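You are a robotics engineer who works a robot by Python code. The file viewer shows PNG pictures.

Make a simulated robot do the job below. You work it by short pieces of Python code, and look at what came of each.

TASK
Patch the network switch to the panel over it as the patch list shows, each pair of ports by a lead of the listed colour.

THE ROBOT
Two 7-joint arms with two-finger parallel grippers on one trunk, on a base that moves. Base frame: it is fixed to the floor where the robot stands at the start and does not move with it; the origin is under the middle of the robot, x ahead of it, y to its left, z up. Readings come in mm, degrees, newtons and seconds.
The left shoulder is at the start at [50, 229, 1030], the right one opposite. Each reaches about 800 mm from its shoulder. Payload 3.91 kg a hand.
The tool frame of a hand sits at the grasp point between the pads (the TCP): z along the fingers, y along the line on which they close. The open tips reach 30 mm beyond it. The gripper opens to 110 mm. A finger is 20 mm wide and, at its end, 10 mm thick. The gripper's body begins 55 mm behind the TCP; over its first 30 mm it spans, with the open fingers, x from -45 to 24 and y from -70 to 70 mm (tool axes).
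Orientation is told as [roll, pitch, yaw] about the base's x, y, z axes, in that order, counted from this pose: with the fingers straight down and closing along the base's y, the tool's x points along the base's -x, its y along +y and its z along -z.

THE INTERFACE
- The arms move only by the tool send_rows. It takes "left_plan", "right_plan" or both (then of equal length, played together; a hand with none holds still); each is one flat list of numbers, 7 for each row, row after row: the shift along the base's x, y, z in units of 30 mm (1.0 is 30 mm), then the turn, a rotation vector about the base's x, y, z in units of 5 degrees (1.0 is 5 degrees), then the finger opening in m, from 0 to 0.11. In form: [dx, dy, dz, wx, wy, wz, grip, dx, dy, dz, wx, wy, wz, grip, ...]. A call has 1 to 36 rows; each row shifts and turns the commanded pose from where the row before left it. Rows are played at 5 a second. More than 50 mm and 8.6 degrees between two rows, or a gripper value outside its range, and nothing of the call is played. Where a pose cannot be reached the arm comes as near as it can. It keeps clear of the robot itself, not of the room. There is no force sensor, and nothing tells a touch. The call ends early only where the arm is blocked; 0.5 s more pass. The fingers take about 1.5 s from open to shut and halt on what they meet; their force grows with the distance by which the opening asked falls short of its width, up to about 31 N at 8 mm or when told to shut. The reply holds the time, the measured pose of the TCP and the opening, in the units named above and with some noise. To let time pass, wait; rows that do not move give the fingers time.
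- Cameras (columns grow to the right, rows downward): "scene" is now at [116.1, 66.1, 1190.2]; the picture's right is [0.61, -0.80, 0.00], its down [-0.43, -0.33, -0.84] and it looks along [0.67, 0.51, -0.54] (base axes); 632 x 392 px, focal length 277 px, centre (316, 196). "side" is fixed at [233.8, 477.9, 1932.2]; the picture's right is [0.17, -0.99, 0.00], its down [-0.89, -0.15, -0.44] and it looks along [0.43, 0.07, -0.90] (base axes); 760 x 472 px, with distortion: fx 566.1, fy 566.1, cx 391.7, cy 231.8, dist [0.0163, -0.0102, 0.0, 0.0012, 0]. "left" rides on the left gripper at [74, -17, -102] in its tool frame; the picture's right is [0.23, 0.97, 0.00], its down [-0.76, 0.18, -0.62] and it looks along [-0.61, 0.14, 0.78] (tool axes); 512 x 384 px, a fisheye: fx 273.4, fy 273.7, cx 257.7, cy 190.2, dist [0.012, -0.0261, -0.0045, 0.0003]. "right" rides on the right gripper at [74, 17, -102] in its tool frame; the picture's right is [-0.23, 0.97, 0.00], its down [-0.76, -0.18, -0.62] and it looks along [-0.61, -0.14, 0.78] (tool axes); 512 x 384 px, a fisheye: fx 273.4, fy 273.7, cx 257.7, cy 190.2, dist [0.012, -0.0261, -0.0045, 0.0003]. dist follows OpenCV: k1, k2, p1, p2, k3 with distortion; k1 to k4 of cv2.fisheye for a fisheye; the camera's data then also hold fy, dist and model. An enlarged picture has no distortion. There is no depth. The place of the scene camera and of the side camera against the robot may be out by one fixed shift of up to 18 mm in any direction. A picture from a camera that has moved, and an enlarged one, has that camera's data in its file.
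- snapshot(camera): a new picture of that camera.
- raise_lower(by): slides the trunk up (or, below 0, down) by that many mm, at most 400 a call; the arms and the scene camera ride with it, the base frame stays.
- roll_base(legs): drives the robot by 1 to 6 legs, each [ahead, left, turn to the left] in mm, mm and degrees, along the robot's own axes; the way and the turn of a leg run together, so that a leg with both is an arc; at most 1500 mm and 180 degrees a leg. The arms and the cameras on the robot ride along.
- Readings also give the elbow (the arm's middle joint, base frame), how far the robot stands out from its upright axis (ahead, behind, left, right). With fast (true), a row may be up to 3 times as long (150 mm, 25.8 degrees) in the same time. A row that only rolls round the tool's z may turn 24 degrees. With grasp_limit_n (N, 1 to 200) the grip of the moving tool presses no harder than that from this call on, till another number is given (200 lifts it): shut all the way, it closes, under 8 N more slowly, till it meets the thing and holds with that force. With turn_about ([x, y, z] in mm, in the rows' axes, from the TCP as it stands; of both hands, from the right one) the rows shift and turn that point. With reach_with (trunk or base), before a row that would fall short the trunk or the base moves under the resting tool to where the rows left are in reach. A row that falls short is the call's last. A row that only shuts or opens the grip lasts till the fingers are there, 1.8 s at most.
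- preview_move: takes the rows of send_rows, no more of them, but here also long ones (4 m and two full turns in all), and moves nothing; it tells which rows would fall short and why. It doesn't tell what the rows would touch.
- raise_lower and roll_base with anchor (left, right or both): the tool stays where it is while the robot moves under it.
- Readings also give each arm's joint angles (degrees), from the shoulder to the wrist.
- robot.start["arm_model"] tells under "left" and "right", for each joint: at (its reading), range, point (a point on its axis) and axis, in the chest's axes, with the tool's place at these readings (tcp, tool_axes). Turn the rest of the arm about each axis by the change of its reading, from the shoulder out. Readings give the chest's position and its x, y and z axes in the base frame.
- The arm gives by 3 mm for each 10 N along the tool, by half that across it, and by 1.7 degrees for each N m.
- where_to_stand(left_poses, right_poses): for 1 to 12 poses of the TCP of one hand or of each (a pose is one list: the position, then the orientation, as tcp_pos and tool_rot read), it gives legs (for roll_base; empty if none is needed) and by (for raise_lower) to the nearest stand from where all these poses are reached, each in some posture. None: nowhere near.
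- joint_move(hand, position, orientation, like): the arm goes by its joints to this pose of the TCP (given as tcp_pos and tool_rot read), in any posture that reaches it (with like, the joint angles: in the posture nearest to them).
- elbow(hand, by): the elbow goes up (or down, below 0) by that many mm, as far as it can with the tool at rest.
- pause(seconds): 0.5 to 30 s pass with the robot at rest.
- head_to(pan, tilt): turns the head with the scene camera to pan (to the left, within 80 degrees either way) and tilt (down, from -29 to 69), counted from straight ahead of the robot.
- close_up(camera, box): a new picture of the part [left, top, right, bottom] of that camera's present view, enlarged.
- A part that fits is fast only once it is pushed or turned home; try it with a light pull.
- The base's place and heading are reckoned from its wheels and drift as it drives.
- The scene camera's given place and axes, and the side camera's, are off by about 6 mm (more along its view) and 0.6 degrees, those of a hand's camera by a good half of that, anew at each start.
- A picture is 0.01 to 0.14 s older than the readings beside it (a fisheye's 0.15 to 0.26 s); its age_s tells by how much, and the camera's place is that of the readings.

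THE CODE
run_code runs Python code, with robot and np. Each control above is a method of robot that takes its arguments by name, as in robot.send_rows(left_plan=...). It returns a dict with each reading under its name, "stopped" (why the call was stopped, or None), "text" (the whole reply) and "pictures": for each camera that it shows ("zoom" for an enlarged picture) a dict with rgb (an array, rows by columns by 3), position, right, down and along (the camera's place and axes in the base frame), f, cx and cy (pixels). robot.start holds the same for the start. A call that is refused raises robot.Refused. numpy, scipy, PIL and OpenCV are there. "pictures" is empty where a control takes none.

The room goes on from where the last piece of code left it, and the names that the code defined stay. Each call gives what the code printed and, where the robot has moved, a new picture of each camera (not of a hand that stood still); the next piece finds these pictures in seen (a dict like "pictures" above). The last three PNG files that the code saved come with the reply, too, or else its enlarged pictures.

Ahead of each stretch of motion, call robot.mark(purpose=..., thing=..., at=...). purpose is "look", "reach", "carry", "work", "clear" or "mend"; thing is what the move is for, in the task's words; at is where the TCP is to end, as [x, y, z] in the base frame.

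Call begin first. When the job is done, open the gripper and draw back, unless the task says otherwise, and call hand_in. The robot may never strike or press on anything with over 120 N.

Request:
begin()

```text
The code runs in /workdir/runs/start0.
clock: 0.0
left_tcp_pos: [358.3, 378.0, 993.0]
left_tool_rot: [0.0, 0.1, 0.0]
left_grip_width: 109.7
left_joint angles: [99.0, 77.6, -70.6, 112.0, 103.3, -115.2, 37.7]
left_elbow: [134.1, 526.8, 1052.8]
right_tcp_pos: [407.7, 82.2, 1097.7]
right_tool_rot: [0.0, -0.1, 0.1]
right_grip_width: 110.1
right_joint angles: [115.8, -5.5, -74.3, 63.4, -71.4, 112.1, -103.8]
right_elbow: [323.5, -180.2, 1170.1]
trunk travel left (down, up): [-250.0, 253.0]
robot x, y, heading: [1.1, -2.7, 0.0]
stands out: [453.0, 295.0, 592.0, 295.0]
chest position: [0.8, -0.4, 1030.9]
chest axes: [[1.0, 0.0, 0.0], [0.0, 1.0, 0.0], [0.0, 0.0, 1.0]]
head pan, tilt: [37.3, 33.0]
at 0 s; pictures: scene, right, left, side
```

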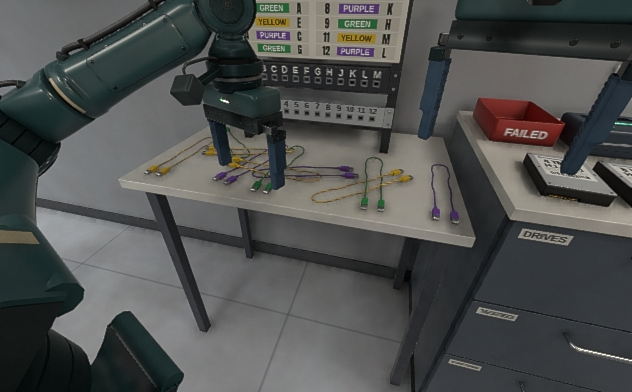

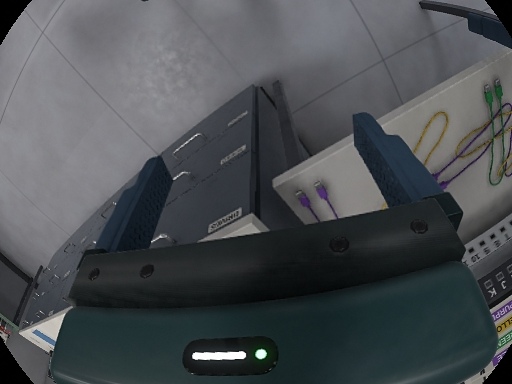

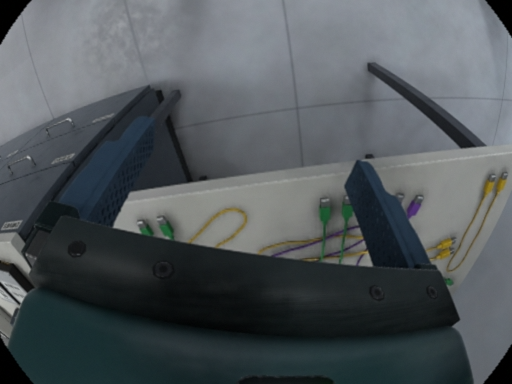

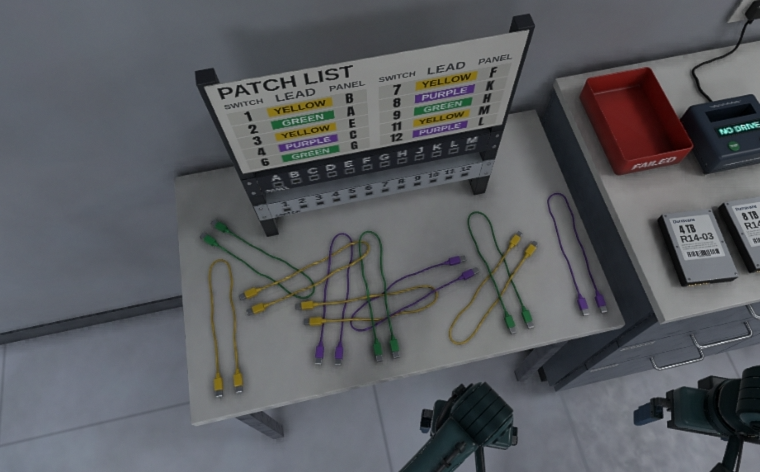

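```python
import cv2, pickle
from PIL import Image
print(robot.start.keys())
print(robot.start["arm_model"])
for k,v in robot.start["pictures"].items():
    print(k,{a:b for a,b in v.items() if a!='rgb'})
def save(p,name):
    Image.fromarray(p['rgb'] if isinstance(p,dict) else p).save(name)
r=robot.close_up(camera="side",box=[190,10,550,240]); z1=r['pictures']['zoom']; save(z1,'z1.png')
print({a:b for a,b in z1.items() if a!='rgb'}, z1['rgb'].shape)
r=robot.close_up(camera="side",box=[180,190,420,410]); z2=r['pictures']['zoom']; save(z2,'z2.png')
r=robot.close_up(camera="side",box=[400,170,640,390]); z3=r['pictures']['zoom']; save(z3,'z3.png')
print(r['text'])
```

```text
dict_keys(['stopped', 'text', 'clock', 'left_tcp_pos', 'left_tool_rot', 'left_grip_width', 'left_joint angles', 'left_elbow', 'right_tcp_pos', 'right_tool_rot', 'right_grip_width', 'right_joint angles', 'right_elbow', 'trunk travel left (down, up)', 'robot x, y, heading', 'stands out', 'chest position', 'chest axes', 'head pan, tilt', 'pictures', 'arm_model'])
{'left': {'at': [99.01, 77.61, -70.6, 112.02, 103.3, -115.17, 37.73], 'range': [[-66.0, 170.0], [-23.0, 147.0], [-147.0, 147.0], [2.0, 144.0], [-164.0, 164.0], [-115.0, 115.0], [-172.0, 172.0]], 'point': [[50.0, 164.6, 0.0], [50.0, 229.0, 0.0], [69.7, 319.8, 3.1], [132.9, 527.7, 19.9], [211.9, 491.2, 64.9], [358.0, 378.2, 151.6], [358.0, 378.2, 96.6]], 'axis': [[0.0, -1.0, 0.0], [-0.1566, 0.0, 0.9877], [-0.2119, -0.9767, -0.0336], [0.4681, -0.0713, -0.8808], [-0.7159, 0.5538, -0.4253], [-0.6119, -0.7909, 0.0001], [0.0, 0.0, 1.0]], 'slides': [False, False, False, False, False, False, False], 'tcp': [358.0, 378.2, -38.4], 'tool_axes': [[-1.0, -0.0001, 0.0], [-0.0001, 1.0, 0.0], [0.0, 0.0, -1.0]]}, 'right': {'at': [115.77, -5.46, -74.28, 63.45, -71.37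, 112.09, -103.82], 'range': [[-66.0, 170.0], [-23.0, 147.0], [-147.0, 147.0], [2.0, 144.0], [-164.0, 164.0], [-115.0, 115.0], [-172.0, 172.0]], 'point': [[50.0, -164.6, 0.0], [50.0, -229.0, 0.0], [133.4, -220.2, 40.3], [323.9, -180.4, 138.3], [363.0, -100.8, 180.3], [408.2, 82.7, 257.0], [408.2, 82.7, 202.0]], 'axis': [[0.0, -1.0, 0.0], [0.4348, 0.0, -0.9005], [0.8964, 0.0951, 0.4329], [-0.3954, -0.2697, 0.878], [0.2216, 0.8997, 0.3761], [-0.971, 0.2391, 0.0001], [-0.0001, 0.0002, -1.0]], 'slides': [False, False, False, False, False, False, False], 'tcp': [408.2, 82.7, 67.0], 'tool_axes': [[-1.0, 0.0002, 0.0001], [0.0002, 1.0, 0.0002], [-0.0001, 0.0002, -1.0]]}}
scene {'position': array([ 116.1,   66.1, 1190.2]), 'right': array([ 0.6054, -0.7959,  0.    ]), 'down': array([-0.4334, -0.3297, -0.8387]), 'along': array([ 0.6676,  0.5078, -0.5445]), 'f': 276.6, 'cx': 316.0, 'cy': 196.0, 'age_s': 0.05}
right {'position': array([ 332.4,  100.2, 1198.7]), 'right': array([ 2.266e-01,  9.740e-01, -7.000e-04]), 'down': array([ 0.7619, -0.1769,  0.623 ]), 'along': array([ 0.6067, -0.1417, -0.7822]), 'f': 273.4, 'cx': 257.7, 'cy': 190.2, 'fy': 273.7, 'dist': array([ 0.012 , -0.0261, -0.0045,  0.0003]), 'model': 'fisheye', 'age_s': 0.205}
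left {'position': array([ 284. ,  360.8, 1092.6]), 'right': array([-0.2281,  0.9736, -0.    ]), 'down': array([0.7619, 0.1785, 0.6226]), 'along': array([ 0.6062,  0.1419, -0.7826]), 'f': 273.4, 'cx': 257.7, 'cy': 190.2, 'fy': 273.7, 'dist': array([ 0.012 , -0.0261, -0.0045,  0.0003]), 'model': 'fisheye', 'age_s': 0.234}
side {'position': array([ 233.8,  477.9, 1932.2]), 'right': array([ 0.1678, -0.9858,  0.    ]), 'down': array([-0.8866, -0.1509, -0.4373]), 'along': array([ 0.4311,  0.0734, -0.8993]), 'f': 566.1, 'cx': 391.7, 'cy': 231.8, 'fy': 566.1, 'dist': array([ 0.0163, -0.0102,  0.    ,  0.0012,  0.    ]), 'model': 'radial', 'age_s': 0.037}
{'position': array([ 233.8,  477.9, 1932.2]), 'right': array([ 0.1678, -0.9858,  0.    ]), 'down': array([-0.8866, -0.1509, -0.4373]), 'along': array([ 0.4311,  0.0734, -0.8993]), 'f': 1165.4, 'cx': 424.8, 'cy': 455.6, 'age_s': 0.037} (473, 760, 3)
2.15 times; it has an f, cx and cy of its own
at 0 s; pictures: z1.png, z2.png, z3.png
```

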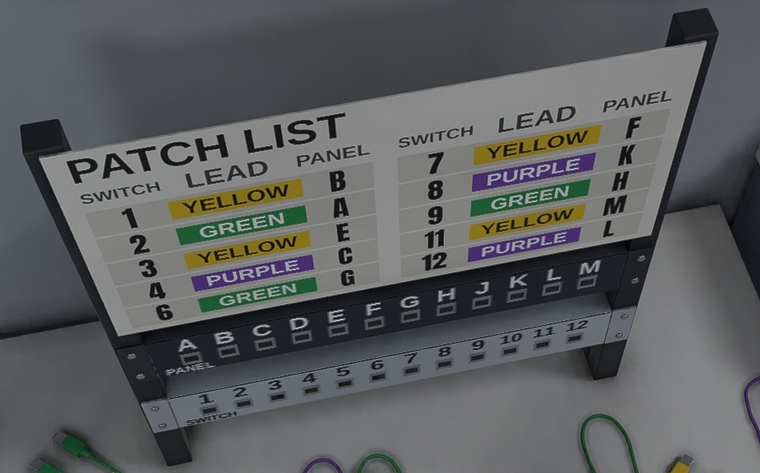

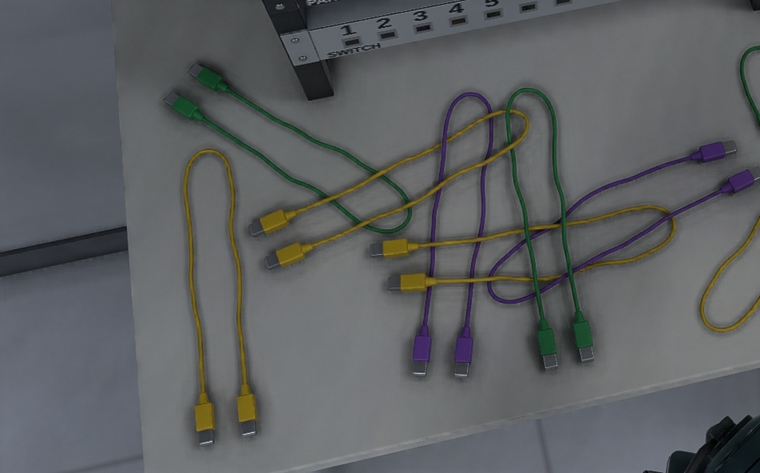

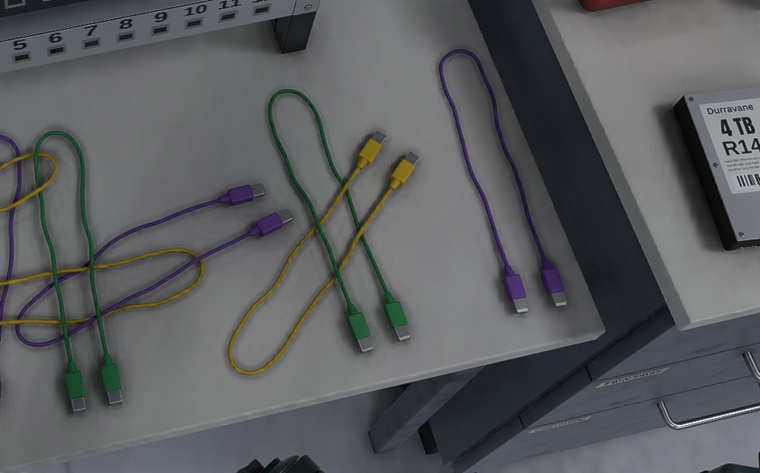

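```python
def cu(cam,box,name):
    r=robot.close_up(camera=cam,box=box); p=r['pictures']['zoom']; save(p,name); return p
z4=cu("side",[300,320,420,395],'z4.png')
z5=cu("scene",[255,55,405,155],'z5.png')
z6=cu("scene",[340,160,470,240],'z6.png')
```

```text
at 0 s; pictures: z4.png, z5.png, z6.png
```

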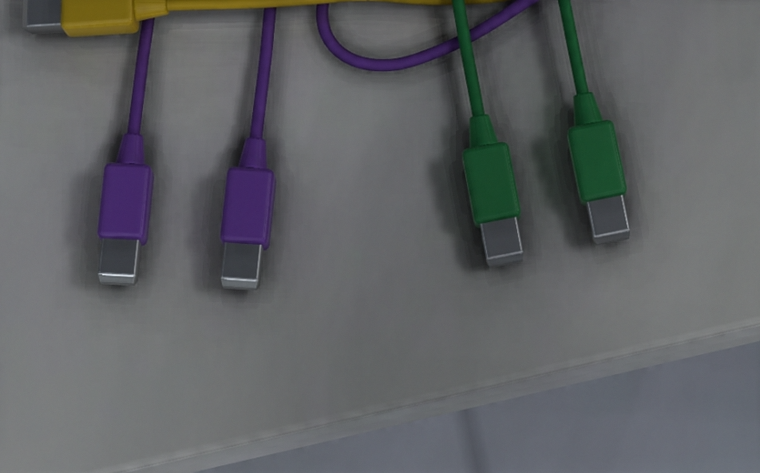

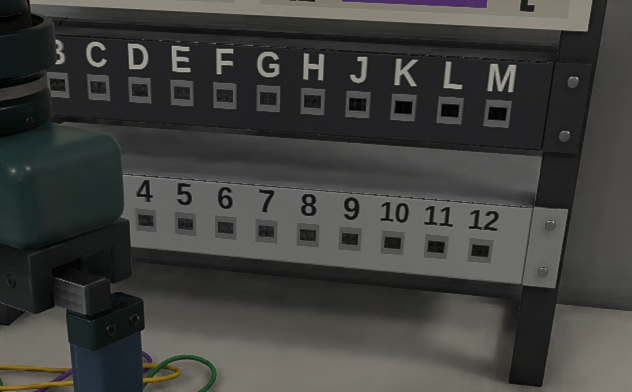

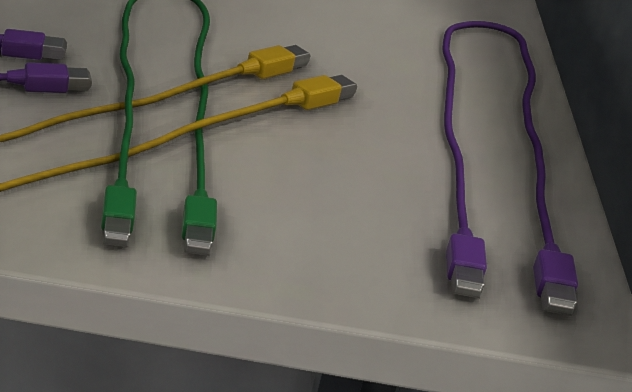

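```python
z7=cu("scene",[330,68,390,124],'z7.png')
z8=cu("side",[260,160,380,230],'z8.png')
z9=cu("side",[375,125,495,200],'z9.png')
for z in (z4,z5,z6,z7,z8,z9): print({a:b for a,b in z.items() if a!='rgb'}, z['rgb'].shape)
```

```text
{'position': array([ 233.8,  477.9, 1932.2]), 'right': array([ 0.1678, -0.9858,  0.    ]), 'down': array([-0.8866, -0.1509, -0.4373]), 'along': array([ 0.4311,  0.0734, -0.8993]), 'f': 3573.0, 'cx': 580.0, 'cy': -556.4, 'age_s': 0.037} (473, 760, 3)
{'position': array([ 116.1,   66.1, 1190.2]), 'right': array([ 0.6054, -0.7959,  0.    ]), 'down': array([-0.4334, -0.3297, -0.8387]), 'along': array([ 0.6676,  0.5078, -0.5445]), 'f': 1084.2, 'cx': 261.1, 'cy': 552.7, 'age_s': 0.05} (392, 632, 3)
{'position': array([ 116.1,   66.1, 1190.2]), 'right': array([ 0.6054, -0.7959,  0.    ]), 'down': array([-0.4334, -0.3297, -0.8387]), 'along': array([ 0.6676,  0.5078, -0.5445]), 'f': 1344.6, 'cx': -116.7, 'cy': 176.6, 'age_s': 0.05} (392, 632, 3)
{'position': array([ 116.1,   66.1, 1190.2]), 'right': array([ 0.6054, -0.7959,  0.    ]), 'down': array([-0.4334, -0.3297, -0.8387]), 'along': array([ 0.6676,  0.5078, -0.5445]), 'f': 1936.0, 'cx': 8.0, 'cy': 896.0, 'age_s': 0.05} (392, 632, 3)
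{'position': array([ 233.8,  477.9, 1932.2]), 'right': array([ 0.1678, -0.9858,  0.    ]), 'down': array([-0.8866, -0.1509, -0.4373]), 'along': array([ 0.4311,  0.0734, -0.8993]), 'f': 3584.7, 'cx': 834.0, 'cy': 469.1, 'age_s': 0.037} (473, 760, 3)
{'position': array([ 233.8,  477.9, 1932.2]), 'right': array([ 0.1678, -0.9858,  0.    ]), 'down': array([-0.8866, -0.1509, -0.4373]), 'along': array([ 0.4311,  0.0734, -0.8993]), 'f': 3569.0, 'cx': 107.5, 'cy': 673.0, 'age_s': 0.037} (473, 760, 3)
at 0 s; pictures: z7.png, z8.png, z9.png
```

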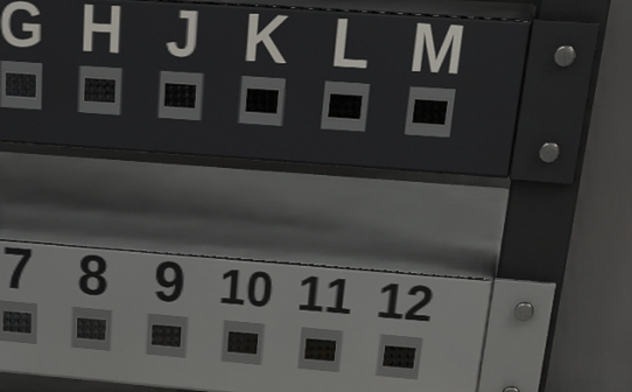

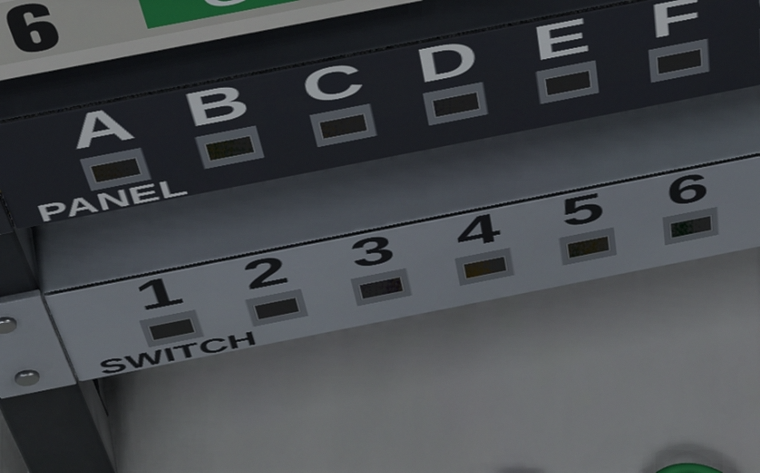

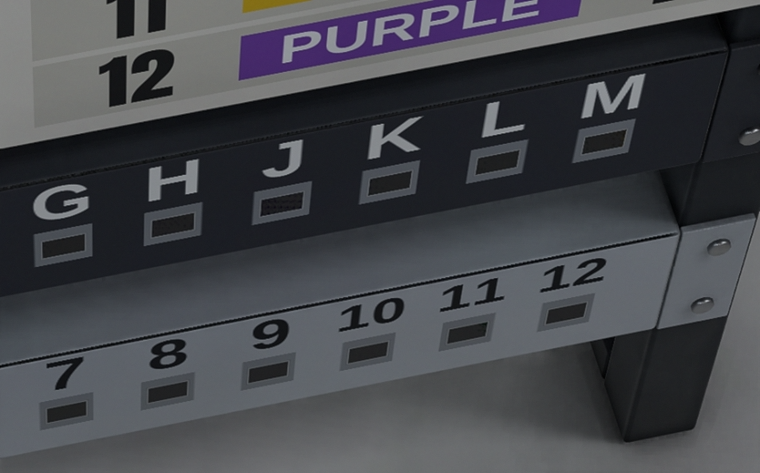

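```python
np.set_printoptions(precision=2,suppress=True,linewidth=160)
def camR(p): 
    M=np.array([p['right'],p['down'],p['along']]).T
    U,S,Vt=np.linalg.svd(M); return U@Vt
def ray(p,u,v):
    fy=p.get('fy',p['f'])
    K=np.array([[p['f'],0,p['cx']],[0,fy,p['cy']],[0,0,1.]])
    pt=np.array([[[u,v]]],float)
    if p.get('model')=='fisheye':
        x,y=cv2.fisheye.undistortPoints(pt,K,np.array(p['dist'],float))[0,0]
    elif p.get('model')=='radial':
        x,y=cv2.undistortPoints(pt,K,np.array(p['dist'],float))[0,0]
    else: x,y=(u-p['cx'])/p['f'],(v-p['cy'])/fy
    d=camR(p)@np.array([x,y,1.]); return np.array(p['position'],float),d/np.linalg.norm(d)
def proj(p,X):
    X=np.atleast_2d(np.array(X,float)); c=(X-p['position'])@camR(p)
    fy=p.get('fy',p['f'])
    if p.get('model')=='fisheye':
        r=np.hypot(c[:,0],c[:,1]); th=np.arctan2(r,c[:,2]); k=p['dist']
        td=th*(1+k[0]*th**2+k[1]*th**4+k[2]*th**6+k[3]*th**8); s=td/np.maximum(r,1e-9)
        x,y=c[:,0]*s,c[:,1]*s
    elif p.get('model')=='radial':
        K=np.array([[p['f'],0,p['cx']],[0,fy,p['cy']],[0,0,1.]])
        return cv2.projectPoints(c,np.zeros(3),np.zeros(3),K,np.array(p['dist'],float))[0][:,0]
    else: x,y=c[:,0]/c[:,2],c[:,1]/c[:,2]
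    return np.c_[x*p['f']+p['cx'],y*fy+p['cy']]
def tri(*obs):
    A=np.zeros((3,3));b=np.zeros(3);rs=[ray(*o) for o in obs]
    for o,d in rs:
        P=np.eye(3)-np.outer(d,d);A+=P;b+=P@o
    X=np.linalg.solve(A,b)
    return X,[round(float(np.linalg.norm(np.cross(X-o,d))),2) for o,d in rs]
def onz(p,u,v,z):
    o,d=ray(p,u,v); return o+d*(z-o[2])/d[2]
S0=robot.start['pictures']
for n,a,b in [('M',(429,111),(604,141)),('L',(345,105),(496,161)),('K',(261,100),(389,182)),('H',(99,89),(172,224)),('G',(21,84),(63,245)),('12',(399,356),(566,313)),('11',(319,349),(466,332)),('9',(165,335),(268,371)),('7',(17,321),(66,411))]:
    print(n,tri((z7,*a),(z9,*b)))
for n,a,b in [('C',(97,87),(343,126)),('D',(139,90),(455,103)),('F',(225,96),(679,61)),('4',(146,220),(485,267)),('6',(225,227),(691,226))]:
    print(n,tri((z5,*a),(z8,*b)))
for n,a,b in [('purple R1',(467,252),(515,286)),('purple R2',(555,266),(554,280)),('g1',(120,202),(360,324)),('g2',(201,210),(396,314)),('y1',(270,57),(371,150)),('y2',(316,88),(403,171))]:
    print(n,tri((z6,*a),(z3,*b)))
print('table corner',tri((S0['scene'],474,238),(S0['side'],624,324)),tri((S0['scene'],119,180),(S0['side'],191,423)),tri((S0['scene'],443,137),(S0['side'],537,110)))
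```

```text
M (array([ 869.66,  431.01, 1030.89]), [2.8, 2.8])
L (array([ 856.84,  462.25, 1031.42]), [3.05, 3.05])
K (array([ 843.5 ,  493.32, 1031.88]), [2.81, 2.81])
H (array([ 817.07,  555.29, 1033.12]), [2.79, 2.79])
G (array([ 804.14,  586.05, 1033.56]), [2.85, 2.85])
12 (array([869.38, 431.57, 932.11]), [2.3, 2.3])
11 (array([856.41, 463.12, 932.45]), [2.18, 2.18])
9 (array([830.1 , 524.95, 933.63]), [1.9, 1.9])
7 (array([803.92, 586.79, 934.81]), [2.12, 2.12])
C (array([ 750.66,  709.72, 1035.99]), [1.89, 1.89])
D (array([ 764.59,  679.21, 1035.03]), [2.15, 2.15])
F (array([ 791.19,  616.99, 1033.48]), [2.72, 2.72])
4 (array([764.53, 679.29, 936.33]), [1.88, 1.88])
6 (array([790.57, 617.64, 935.5 ]), [1.79, 1.79])
purple R1 (array([669.72, 155.38, 827.71]), [1.6, 1.6])
purple R2 (array([681.01, 119.94, 829.28]), [0.99, 0.99])
g1 (array([606.65, 298.77, 830.45]), [1.16, 1.16])
g2 (array([622.51, 265.43, 830.73]), [2.12, 2.12])
y1 (array([787.82, 302.14, 831.05]), [0.88, 0.88])
y2 (array([771.14, 268.44, 829.61]), [1.42, 1.42])
table corner (array([644.14,  69.  , 814.92]), [1.38, 1.38]) (array([309.83, 871.2 , 824.91]), [1.24, 1.24]) (array([1144.76,  276.92,  827.83]), [0.07, 0.07])
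at 0 s; pictures: none, as the robot has not moved
```

```python
g1=cu("scene",[150,20,330,200],'g1.png')
g2=cu("scene",[400,0,632,190],'g2.png')
g3=cu("side",[380,340,760,472],'g3.png')
```

```text
at 0 s; pictures: g1.png, g2.png, g3.png
```

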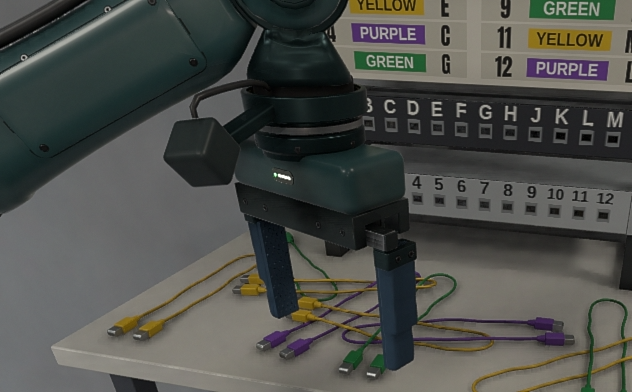

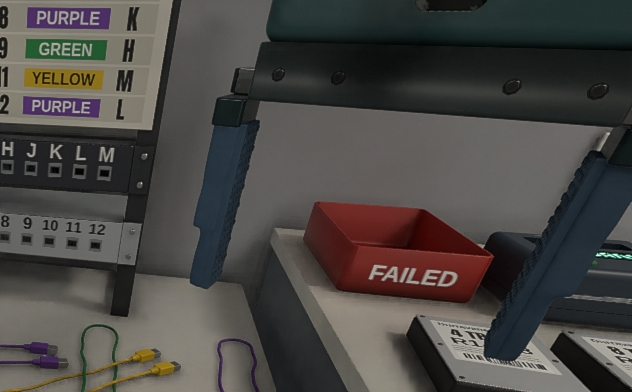

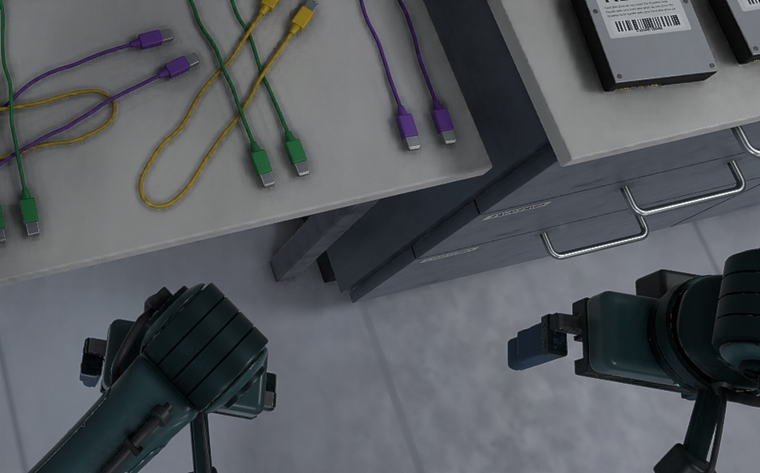

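```python
from scipy.spatial.transform import Rotation as Rot
R0=np.diag([-1.,1,-1])
def rpy2R(r): return Rot.from_euler('xyz',r,degrees=True).as_matrix()@R0
def R2rpy(R): return Rot.from_matrix(R@R0.T).as_euler('xyz',degrees=True)
def boxedges(lo,hi):
    c=np.array([[x,y,z] for x in (lo[0],hi[0]) for y in (lo[1],hi[1]) for z in (lo[2],hi[2])],float)
    return [(c[i],c[j]) for i in range(8) for j in range(i+1,8) if bin(i^j).count('1')==1]
def draw(p,segs,img=None,col=(255,0,0),sc=1):
    if img is None:
        img=np.ascontiguousarray(p['rgb']).copy()
        if sc!=1: img=cv2.resize(img,None,fx=sc,fy=sc,interpolation=cv2.INTER_CUBIC)
    for a,b in segs:
        q=proj(p,np.linspace(a,b,6)); q=(q+.5)*sc-.5 if sc!=1 else q
        if np.abs(q).max()<1e4: cv2.polylines(img,[np.round(q*16).astype(np.int32)],False,col,1,cv2.LINE_AA,4)
    return img
def tf(segs,p,R): return [(p+R@a,p+R@b) for a,b in segs]
def gripsegs(w):
    s=boxedges([-10,w/2,-55],[10,w/2+10,30])+boxedges([-10,-w/2-10,-55],[10,-w/2,30])+boxedges([-45,-70,-85],[24,70,-55])
    return s
st=robot.start
a=draw(g1,tf(gripsegs(110),np.array(st['left_tcp_pos']),rpy2R(st['left_tool_rot'])),sc=2); save(a,'a.png')
b=draw(g2,tf(gripsegs(110),np.array(st['right_tcp_pos']),rpy2R(st['right_tool_rot'])),sc=2); save(b,'b.png')
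# plug nose tip & rear (side camera zooms)
PL={'Y1a':(z2,(207,441),(205,405)),'Y1b':(z2,(250,432),(246,397)),
'G1a':(z2,(166,97),(197,113)),'G1b':(z2,(191,69),(221,85)),
'Y2a':(z2,(250,230),(285,217)),'Y2b':(z2,(266,262),(302,250)),
'Y3a':(z2,(371,249),(408,246)),'Y3b':(z2,(388,282),(426,281)),
'P1a':(z2,(419,373),(423,337)),'P1b':(z2,(461,374),(464,339)),
'G2a':(z2,(550,366),(544,330)),'G2b':(z2,(587,357),(581,322)),
'P2a':(z3,(262,189),(229,197)),'P2b':(z3,(291,214),(259,228)),
'G3a':(z3,(367,348),(356,314)),'G3b':(z3,(404,337),(392,304)),
'Y4a':(z3,(381,133),(365,160)),'Y4b':(z3,(413,154),(397,180)),
'P3a':(z3,(522,310),(511,276)),'P3b':(z3,(560,303),(549,270))}
ang=np.radians(23.0); en=np.array([np.cos(ang),np.sin(ang),0]); el=np.array([-np.sin(ang),np.cos(ang),0]); C0=np.array([797.5,601.8,0])
for k,(p,t,r) in PL.items():
    T=onz(p,*t,833);B=onz(p,*r,833); d=T-B; c=B+d/np.linalg.norm(d)*13
    print(k,c,'len %.1f'%np.linalg.norm(d),'rack frame n,l = %.0f %.0f'%((c-C0)@en,(c-C0)@el),'yaw rel %.0f'%(((np.degrees(np.arctan2(d[1],d[0]))-23)+180)%360-180))
for n,u in [('FR',(624,324)),('FL',(191,423)),('BR',(537,110)),('BL',(175,177))]:
    c=onz(S0['side'],*u,822); print(n,c,(c-C0)@en,(c-C0)@el)
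```

```text
Y1a [384.78 837.54 833.  ] len 31.9 rack frame n,l = -288 378 yaw rel 177
Y1b [397.94 803.01 833.  ] len 31.4 rack frame n,l = -289 341 yaw rel 180
G1a [675.96 948.15 833.  ] len 37.8 rack frame n,l = 23 366 yaw rel 49
G1b [710.11 933.66 833.  ] len 37.3 rack frame n,l = 49 340 yaw rel 48
Y2a [573.75 830.89 833.  ] len 34.5 rack frame n,l = -116 298 yaw rel 99
Y2b [545.03 806.43 833.  ] len 34.7 rack frame n,l = -152 287 yaw rel 96
Y3a [568.8  710.03 833.  ] len 34.9 rack frame n,l = -168 189 yaw rel 82
Y3b [539.02 685.87 833.  ] len 35.4 rack frame n,l = -205 178 yaw rel 78
P1a [476.56 662.65 833.  ] len 32.9 rack frame n,l = -272 181 yaw rel 164
P1b [481.05 625.21 833.  ] len 31.9 rack frame n,l = -282 145 yaw rel 164
G2a [502.16 551.96 833.  ] len 33.5 rack frame n,l = -291 70 yaw rel 177
G2b [515.16 519.91 833.  ] len 32.7 rack frame n,l = -292 35 yaw rel 176
P2a [717.37 424.63 833.  ] len 33.9 rack frame n,l = -143 -132 yaw rel -89
P2b [691.93 393.11 833.  ] len 35.1 rack frame n,l = -179 -151 yaw rel -79
G3a [602.   299.65 833.  ] len 33.4 rack frame n,l = -298 -202 yaw rel 179
G3b [617.54 266.79 833.  ] len 32.8 rack frame n,l = -297 -238 yaw rel -179
Y4a [786.27 303.27 833.  ] len 35.3 rack frame n,l = -127 -270 yaw rel -46
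Y4b [769.72 270.24 833.  ] len 34.0 rack frame n,l = -155 -294 yaw rel -47
P3a [663.88 158.2  833.  ] len 34.0 rack frame n,l = -296 -356 yaw rel 176
P3b [676.   122.75 833.  ] len 33.1 rack frame n,l = -299 -393 yaw rel 176
FR [640.91  72.98 822.  ] -350.767402757887 -425.6012133822369
FL [311.23 871.93 822.  ] -342.06171089820856 438.6569792317457
BR [1149.52  275.92  822.  ] 196.7078397445413 -437.5157277367546
BL [ 820.12 1080.27  822.  ] 207.77919878427585 431.59492923751606
at 0 s; pictures: a.png, b.png
```

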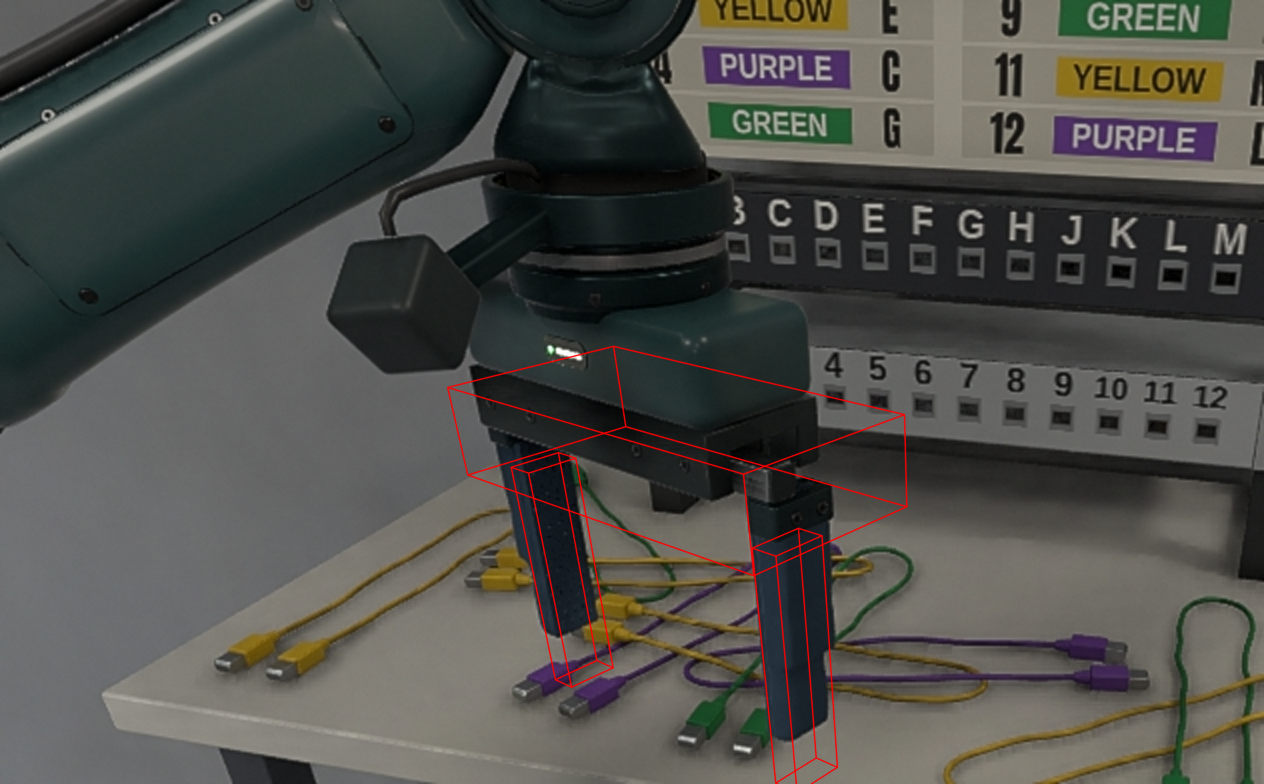

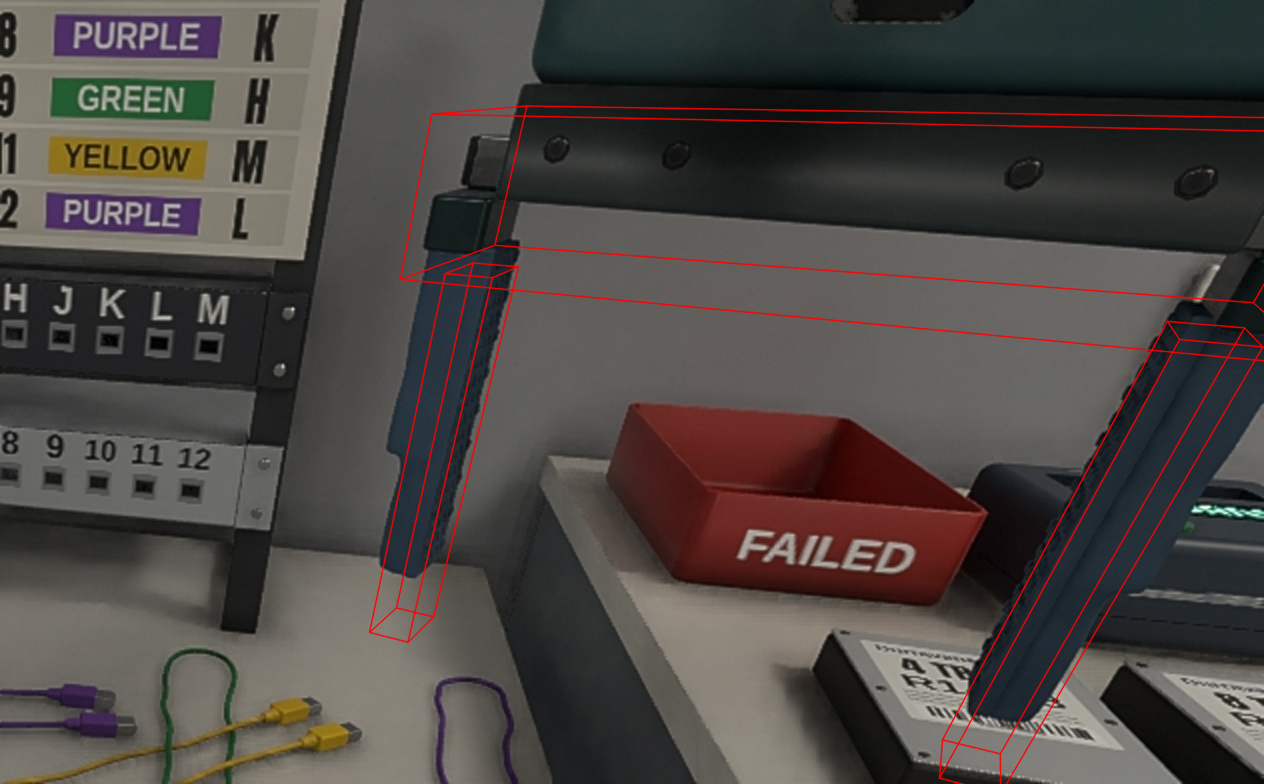

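```python
a=draw(S0['left'],tf(gripsegs(110),np.array(st['left_tcp_pos']),rpy2R(st['left_tool_rot'])),sc=2.5); save(a,'a.png')
b=draw(S0['right'],tf(gripsegs(110),np.array(st['right_tcp_pos']),rpy2R(st['right_tool_rot'])),sc=2.5); save(b,'b.png')
c=draw(g3,tf(gripsegs(110),np.array(st['right_tcp_pos']),rpy2R(st['right_tool_rot']))+tf(gripsegs(110),np.array(st['left_tcp_pos']),rpy2R(st['left_tool_rot'])),sc=2); save(c,'c.png')
```

```text
at 0 s; pictures: a.png, b.png, c.png
```

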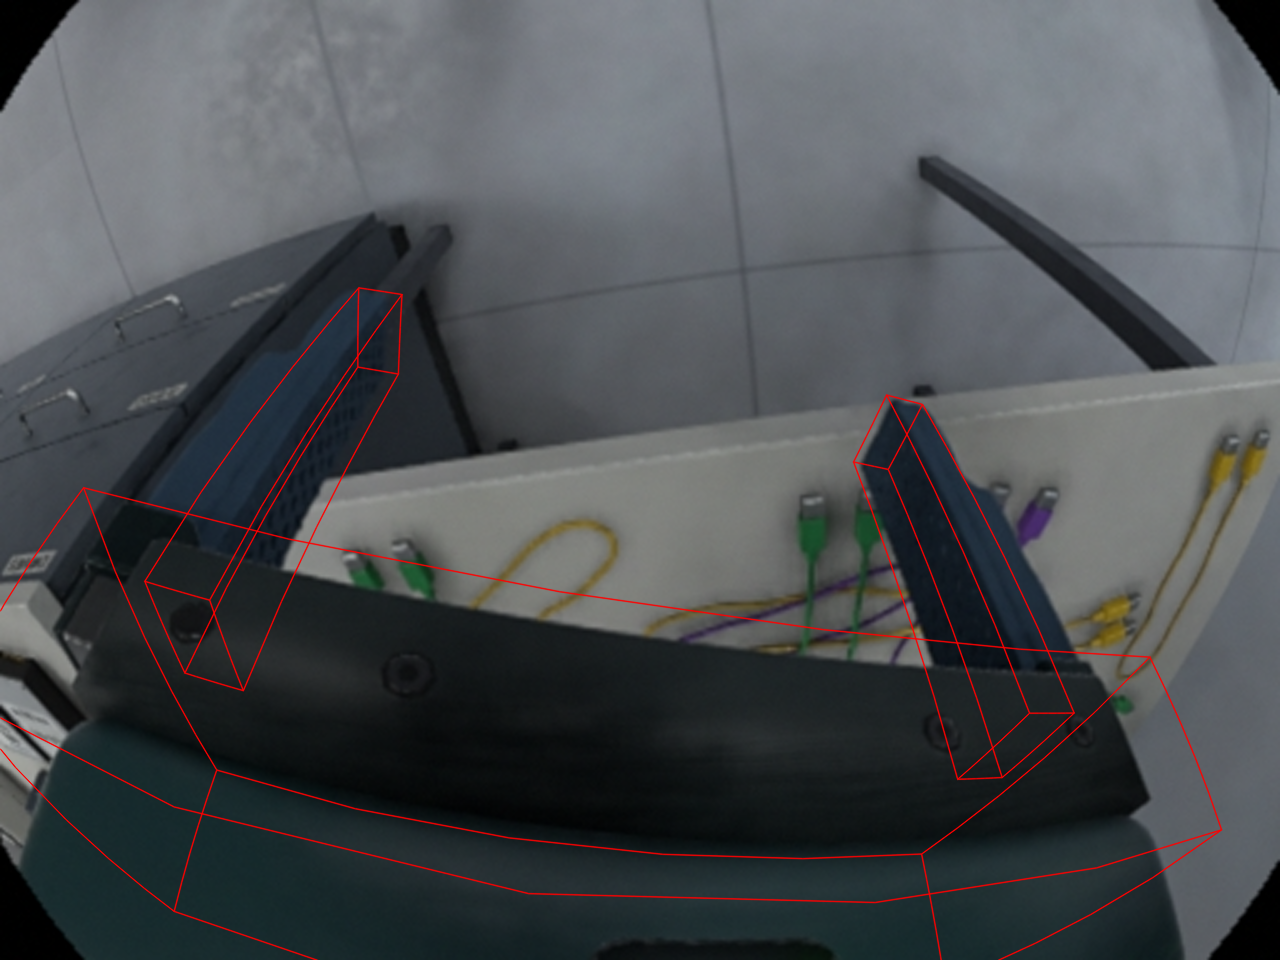

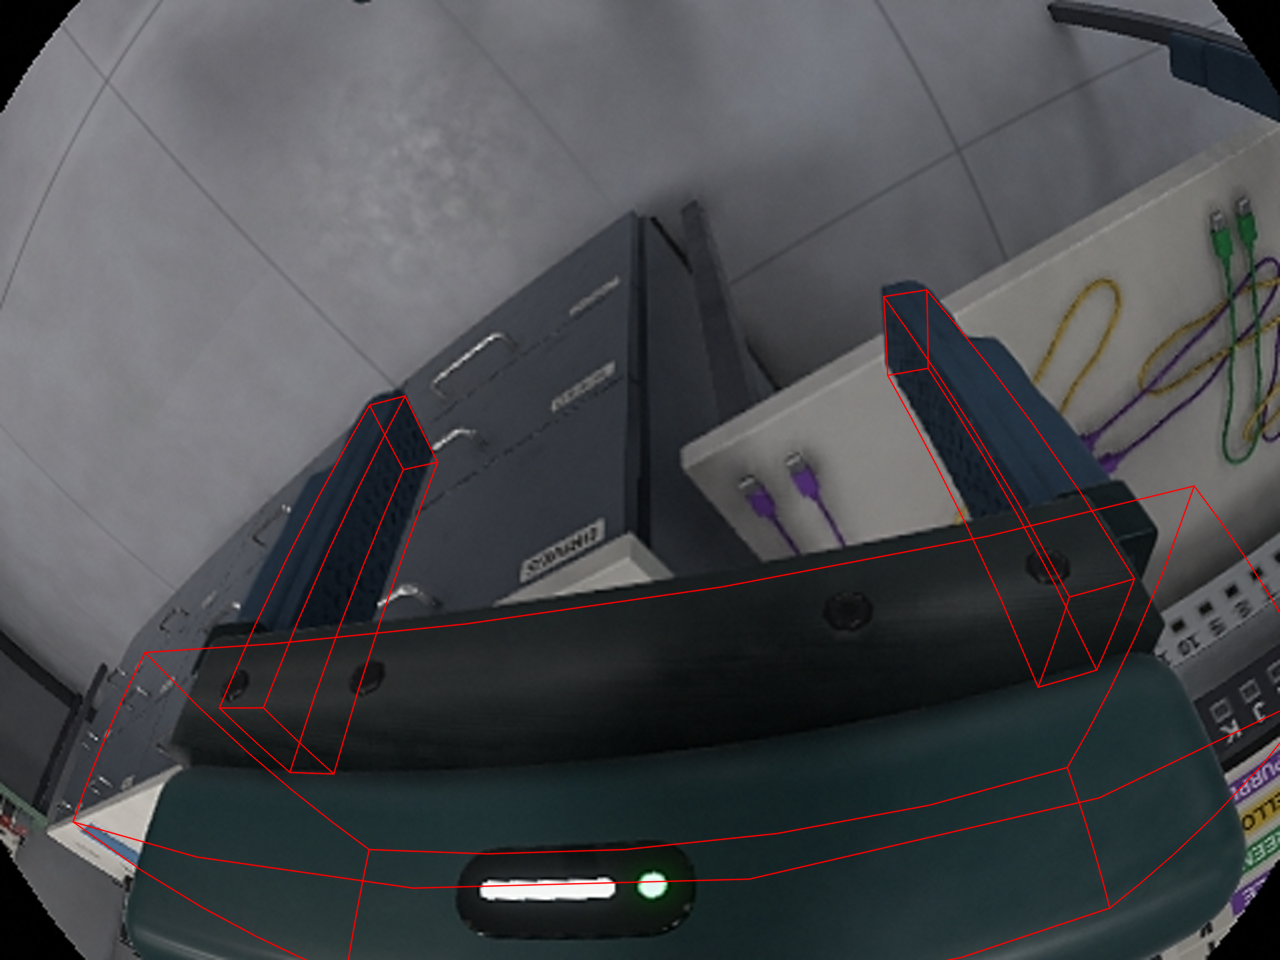

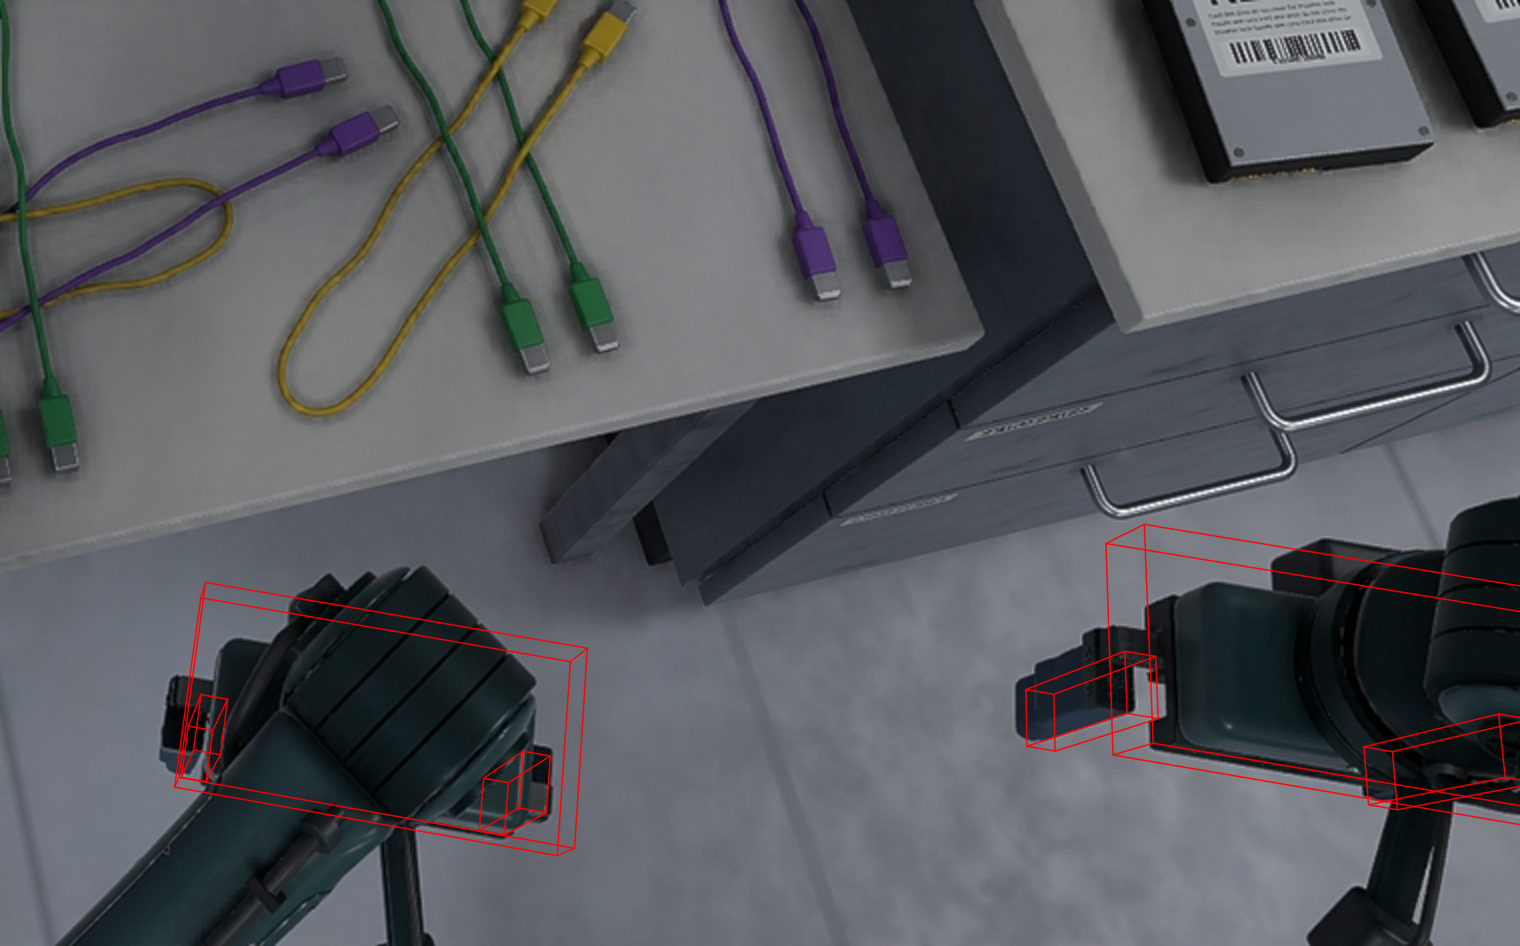

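```python
from scipy.optimize import least_squares
AM=st['arm_model']
def rodr(a,t):
    K=np.array([[0,-a[2],a[1]],[a[2],0,-a[0]],[-a[1],a[0],0]]); return np.eye(3)+np.sin(t)*K+(1-np.cos(t))*K@K
class Arm:
    def __init__(s,h):
        m=AM[h]; s.h=h; s.q0=np.array(m['at']); s.rg=np.array(m['range']); s.P=np.array(m['point']); s.A=np.array(m['axis']); s.A/=np.linalg.norm(s.A,axis=1)[:,None]
        s.t=np.array(m['tcp']); s.R=np.array(m['tool_axes']).T
    def fk(s,q,full=False):
        R=np.eye(3);t=np.zeros(3);Ps=[];As=[]
        for i in range(7):
            Ps.append(R@s.P[i]+t);As.append(R@s.A[i])
            Ri=rodr(s.A[i],np.radians(q[i]-s.q0[i])); t=t+R@(s.P[i]-Ri@s.P[i]); R=R@Ri
        p=R@s.t+t; Rt=R@s.R
        return (p,Rt,np.array(Ps),np.array(As)) if full else (p,Rt)
    def ik(s,p,R,q,it=60,cen=0.0):
        q=np.array(q,float); mid=s.rg.mean(1); half=(s.rg[:,1]-s.rg[:,0])/2
        for k in range(it):
            pp,Rt,Ps,As=s.fk(q,True)
            e=np.r_[(p-pp)/200,Rot.from_matrix(R@Rt.T).as_rotvec()]
            if np.linalg.norm(e)<1e-3 and (cen==0 or k>8): break
            J=np.vstack([np.cross(As,pp-Ps).T/200,As.T])
            Ji=J.T@np.linalg.inv(J@J.T+2e-3*np.eye(6))
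            dq=Ji@e
            if cen and k<it-10: dq+=(np.eye(7)-Ji@J)@(-cen*((q-mid)/half)**5)
            n=np.abs(dq).max()
            if n>0.35: dq*=0.35/n
            q=np.clip(q+np.degrees(dq),s.rg[:,0],s.rg[:,1])
        pp,Rt=s.fk(q); err=np.linalg.norm(p-pp)+np.degrees(Rot.from_matrix(R@Rt.T).magnitude())
        return q,err
    def margin(s,q): return np.minimum(q-s.rg[:,0],s.rg[:,1]-q).min()
ARM={h:Arm(h) for h in('left','right')}
def toolR(yaw,tilt,top=True):
    # plug nose direction yaw (deg); fingers lean 'tilt' toward the nose; top: camera on the nose side
    a=np.radians(yaw);t=np.radians(tilt); f=np.array([np.cos(a),np.sin(a),0]);u=np.array([0,0,1.])
    z=f*np.sin(t)-u*np.cos(t); x=f*np.cos(t)+u*np.sin(t)
    if not top: x=-x
    return np.array([x,np.cross(z,x),z]).T
rng=np.random.default_rng(0)
def sols(h,p,R,n=25):
    A=ARM[h];out=[]
    for i in range(n):
        q,e=A.ik(p,R,rng.uniform(A.rg[:,0],A.rg[:,1])*0.8,cen=0.3)
        if e<1 and not any(np.abs(q-o).max()<25 for o in out): out.append(q)
    return sorted(out,key=lambda q:-A.margin(q))
for h in ARM: 
    print(h,ARM[h].fk(np.zeros(7),True))
D=650;H=1230
for top in (True,False):
  for h,sg in(('left',1),('right',-1)):
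    print('---',h,'top' if top else 'behind')
    for nm,n,l,z,yaw in[('ins low',-15,100*sg,920,0),('ins up',-15,100*sg,1020,0),('pick front',-295,200*sg,815,180),('pick in',-150,200*sg,815,-90*sg),('pick out',-150,200*sg,815,90*sg)]:
        R=toolR(yaw,45 if top else 35,top); p=np.array([D+n,l,z-H])-22*R[:,2]
        print(nm,[(np.round(q).astype(int).tolist(),int(ARM[h].margin(q))) for q in sols(h,p,R,14)[:3]])
```

```text
left (array([  49.94,  229.11, -799.92]), array([[-1., -0., -0.],
       [-0.,  1.,  0.],
       [ 0.,  0., -1.]]), array([[  50.  ,  164.6 ,    0.  ],
       [  50.  ,  229.  ,    0.  ],
       [  49.98,  229.  ,  -92.96],
       [  70.05,  229.03, -309.98],
       [  50.03,  229.09, -405.88],
       [  49.94,  229.1 , -609.92],
       [  49.94,  229.1 , -664.92]]), array([[ 0., -1.,  0.],
       [ 1.,  0., -0.],
       [ 0., -0.,  1.],
       [-0., -1.,  0.],
       [ 0.,  0.,  1.],
       [ 0., -1.,  0.],
       [ 0., -0.,  1.]]))
right (array([  50.15, -229.03, -800.05]), array([[-1.,  0., -0.],
       [ 0.,  1., -0.],
       [ 0., -0., -1.]]), array([[  50.  , -164.6 ,    0.  ],
       [  50.  , -229.  ,    0.  ],
       [  50.03, -229.05,  -93.04],
       [  70.06, -229.05, -310.02],
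       [  50.11, -229.  , -406.09],
       [  50.13, -229.  , -610.05],
       [  50.14, -228.99, -665.05]]), array([[ 0., -1.,  0.],
       [-1.,  0., -0.],
       [ 0., -0., -1.],
       [ 0., -1.,  0.],
       [ 0.,  0., -1.],
       [-0., -1.,  0.],
       [-0., -0., -1.]]))
--- left top
ins low [([47, 19, -55, 84, 13, -70, -128], 41), ([82, 24, -108, 84, 35, -55, -93], 38), ([72, 25, -93, 84, -150, 61, 77], 13)]
ins up [([59, 22, -57, 91, 24, -81, -127], 34), ([79, 28, -86, 91, -141, 70, 70], 22), ([36, -18, -6, 91, 161, 83, 5], 2)]
pick front [([71, 29, -111, 68, -66, 92, -144], 23), ([70, 29, -109, 68, 113, -93, 36], 22), ([55, 30, -82, 68, 94, -105, 39], 9)]
pick in [([40, 40, -52, 65, -77, 69, -88], 46), ([68, 44, -105, 65, -35, 50, -102], 41), ([54, 45, -80, 65, 124, -58, 86], 40)]
pick out [([74, 6, -120, 58, 69, -94, -27], 20), ([65, 9, -101, 58, -129, 103, 148], 11), ([29, -17, -9, 58, 126, 102, 101], 6)]
--- right top
ins low [([52, 22, -63, 84, 17, -68, -122], 44), ([82, 24, -108, 84, 35, -55, -93], 39), ([71, 25, -92, 84, -151, 61, 76], 13)]
ins up [([87, 28, -97, 91, 43, -65, -104], 49), ([59, 22, -57, 91, 24, -81, -127], 34), ([79, 28, -85, 91, -142, 70, 70], 22)]
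pick front [([60, 30, -90, 68, -81, 102, -141], 13), ([56, 30, -83, 68, 94, -105, 39], 9)]
pick in [([43, 41, -58, 65, -72, 66, -89], 49), ([55, 45, -81, 65, 125, -57, 86], 39), ([29, 28, -22, 65, 79, -84, 92], 31)]
pick out [([75, 6, -121, 58, -110, 94, 153], 19), ([30, -16, -10, 58, -52, -102, -78], 7), ([49, 8, -68, 58, 16, -112, -47], 2)]
--- left behind
ins low [([49, 14, -49, 78, 20, -77, 43], 37), ([81, 23, -102, 78, -130, 58, -108], 34), ([36, -5, -19, 78, -4, -80, 19], 18)]
ins up [([85, 25, -90, 83, 55, -70, 64], 44), ([69, 22, -65, 83, 40, -82, 53], 32)]
pick front [([72, 35, -108, 81, -75, 85, 43], 30), ([58, 36, -85, 81, 91, -96, -135], 18), ([56, 36, -82, 81, -91, 98, 45], 17)]
pick in [([51, 44, -71, 71, 102, -61, -78], 53), ([75, 44, -112, 71, -47, 45, 91], 34), ([30, 29, -25, 71, -110, 84, 100], 30)]
pick out [([69, 15, -104, 66, -120, 95, -30], 20), ([65, 16, -96, 66, 52, -99, 147], 16), ([28, -16, -5, 66, 133, 101, -84], 6)]
--- right behind
ins low [([71, 23, -86, 78, 42, -65, 64], 46), ([50, 16, -52, 78, 22, -76, 45], 38), ([74, 23, -91, 78, -135, 63, -113], 28)]
ins up [([83, 25, -87, 83, -127, 72, -117], 37), ([63, 19, -55, 83, 33, -86, 48], 28), ([46, -2, -22, 83, 3, -95, 22], 20)]
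pick front [([76, 33, -115, 81, -70, 81, 42], 32), ([59, 36, -88, 81, -87, 95, 45], 20), ([53, 36, -79, 81, 87, -100, -135], 15)]
pick in [([49, 44, -69, 71, 101, -62, -78], 53), ([33, 33, -33, 71, -103, 80, 101], 35), ([27, 18, -9, 71, 55, -94, -85], 21)]
pick out [([76, 13, -115, 66, -111, 89, -28], 25), ([72, 14, -109, 66, 64, -92, 151], 21), ([33, 0, -31, 66, -16, -110, 111], 4)]
at 0 s; pictures: none, as the robot has not moved
```

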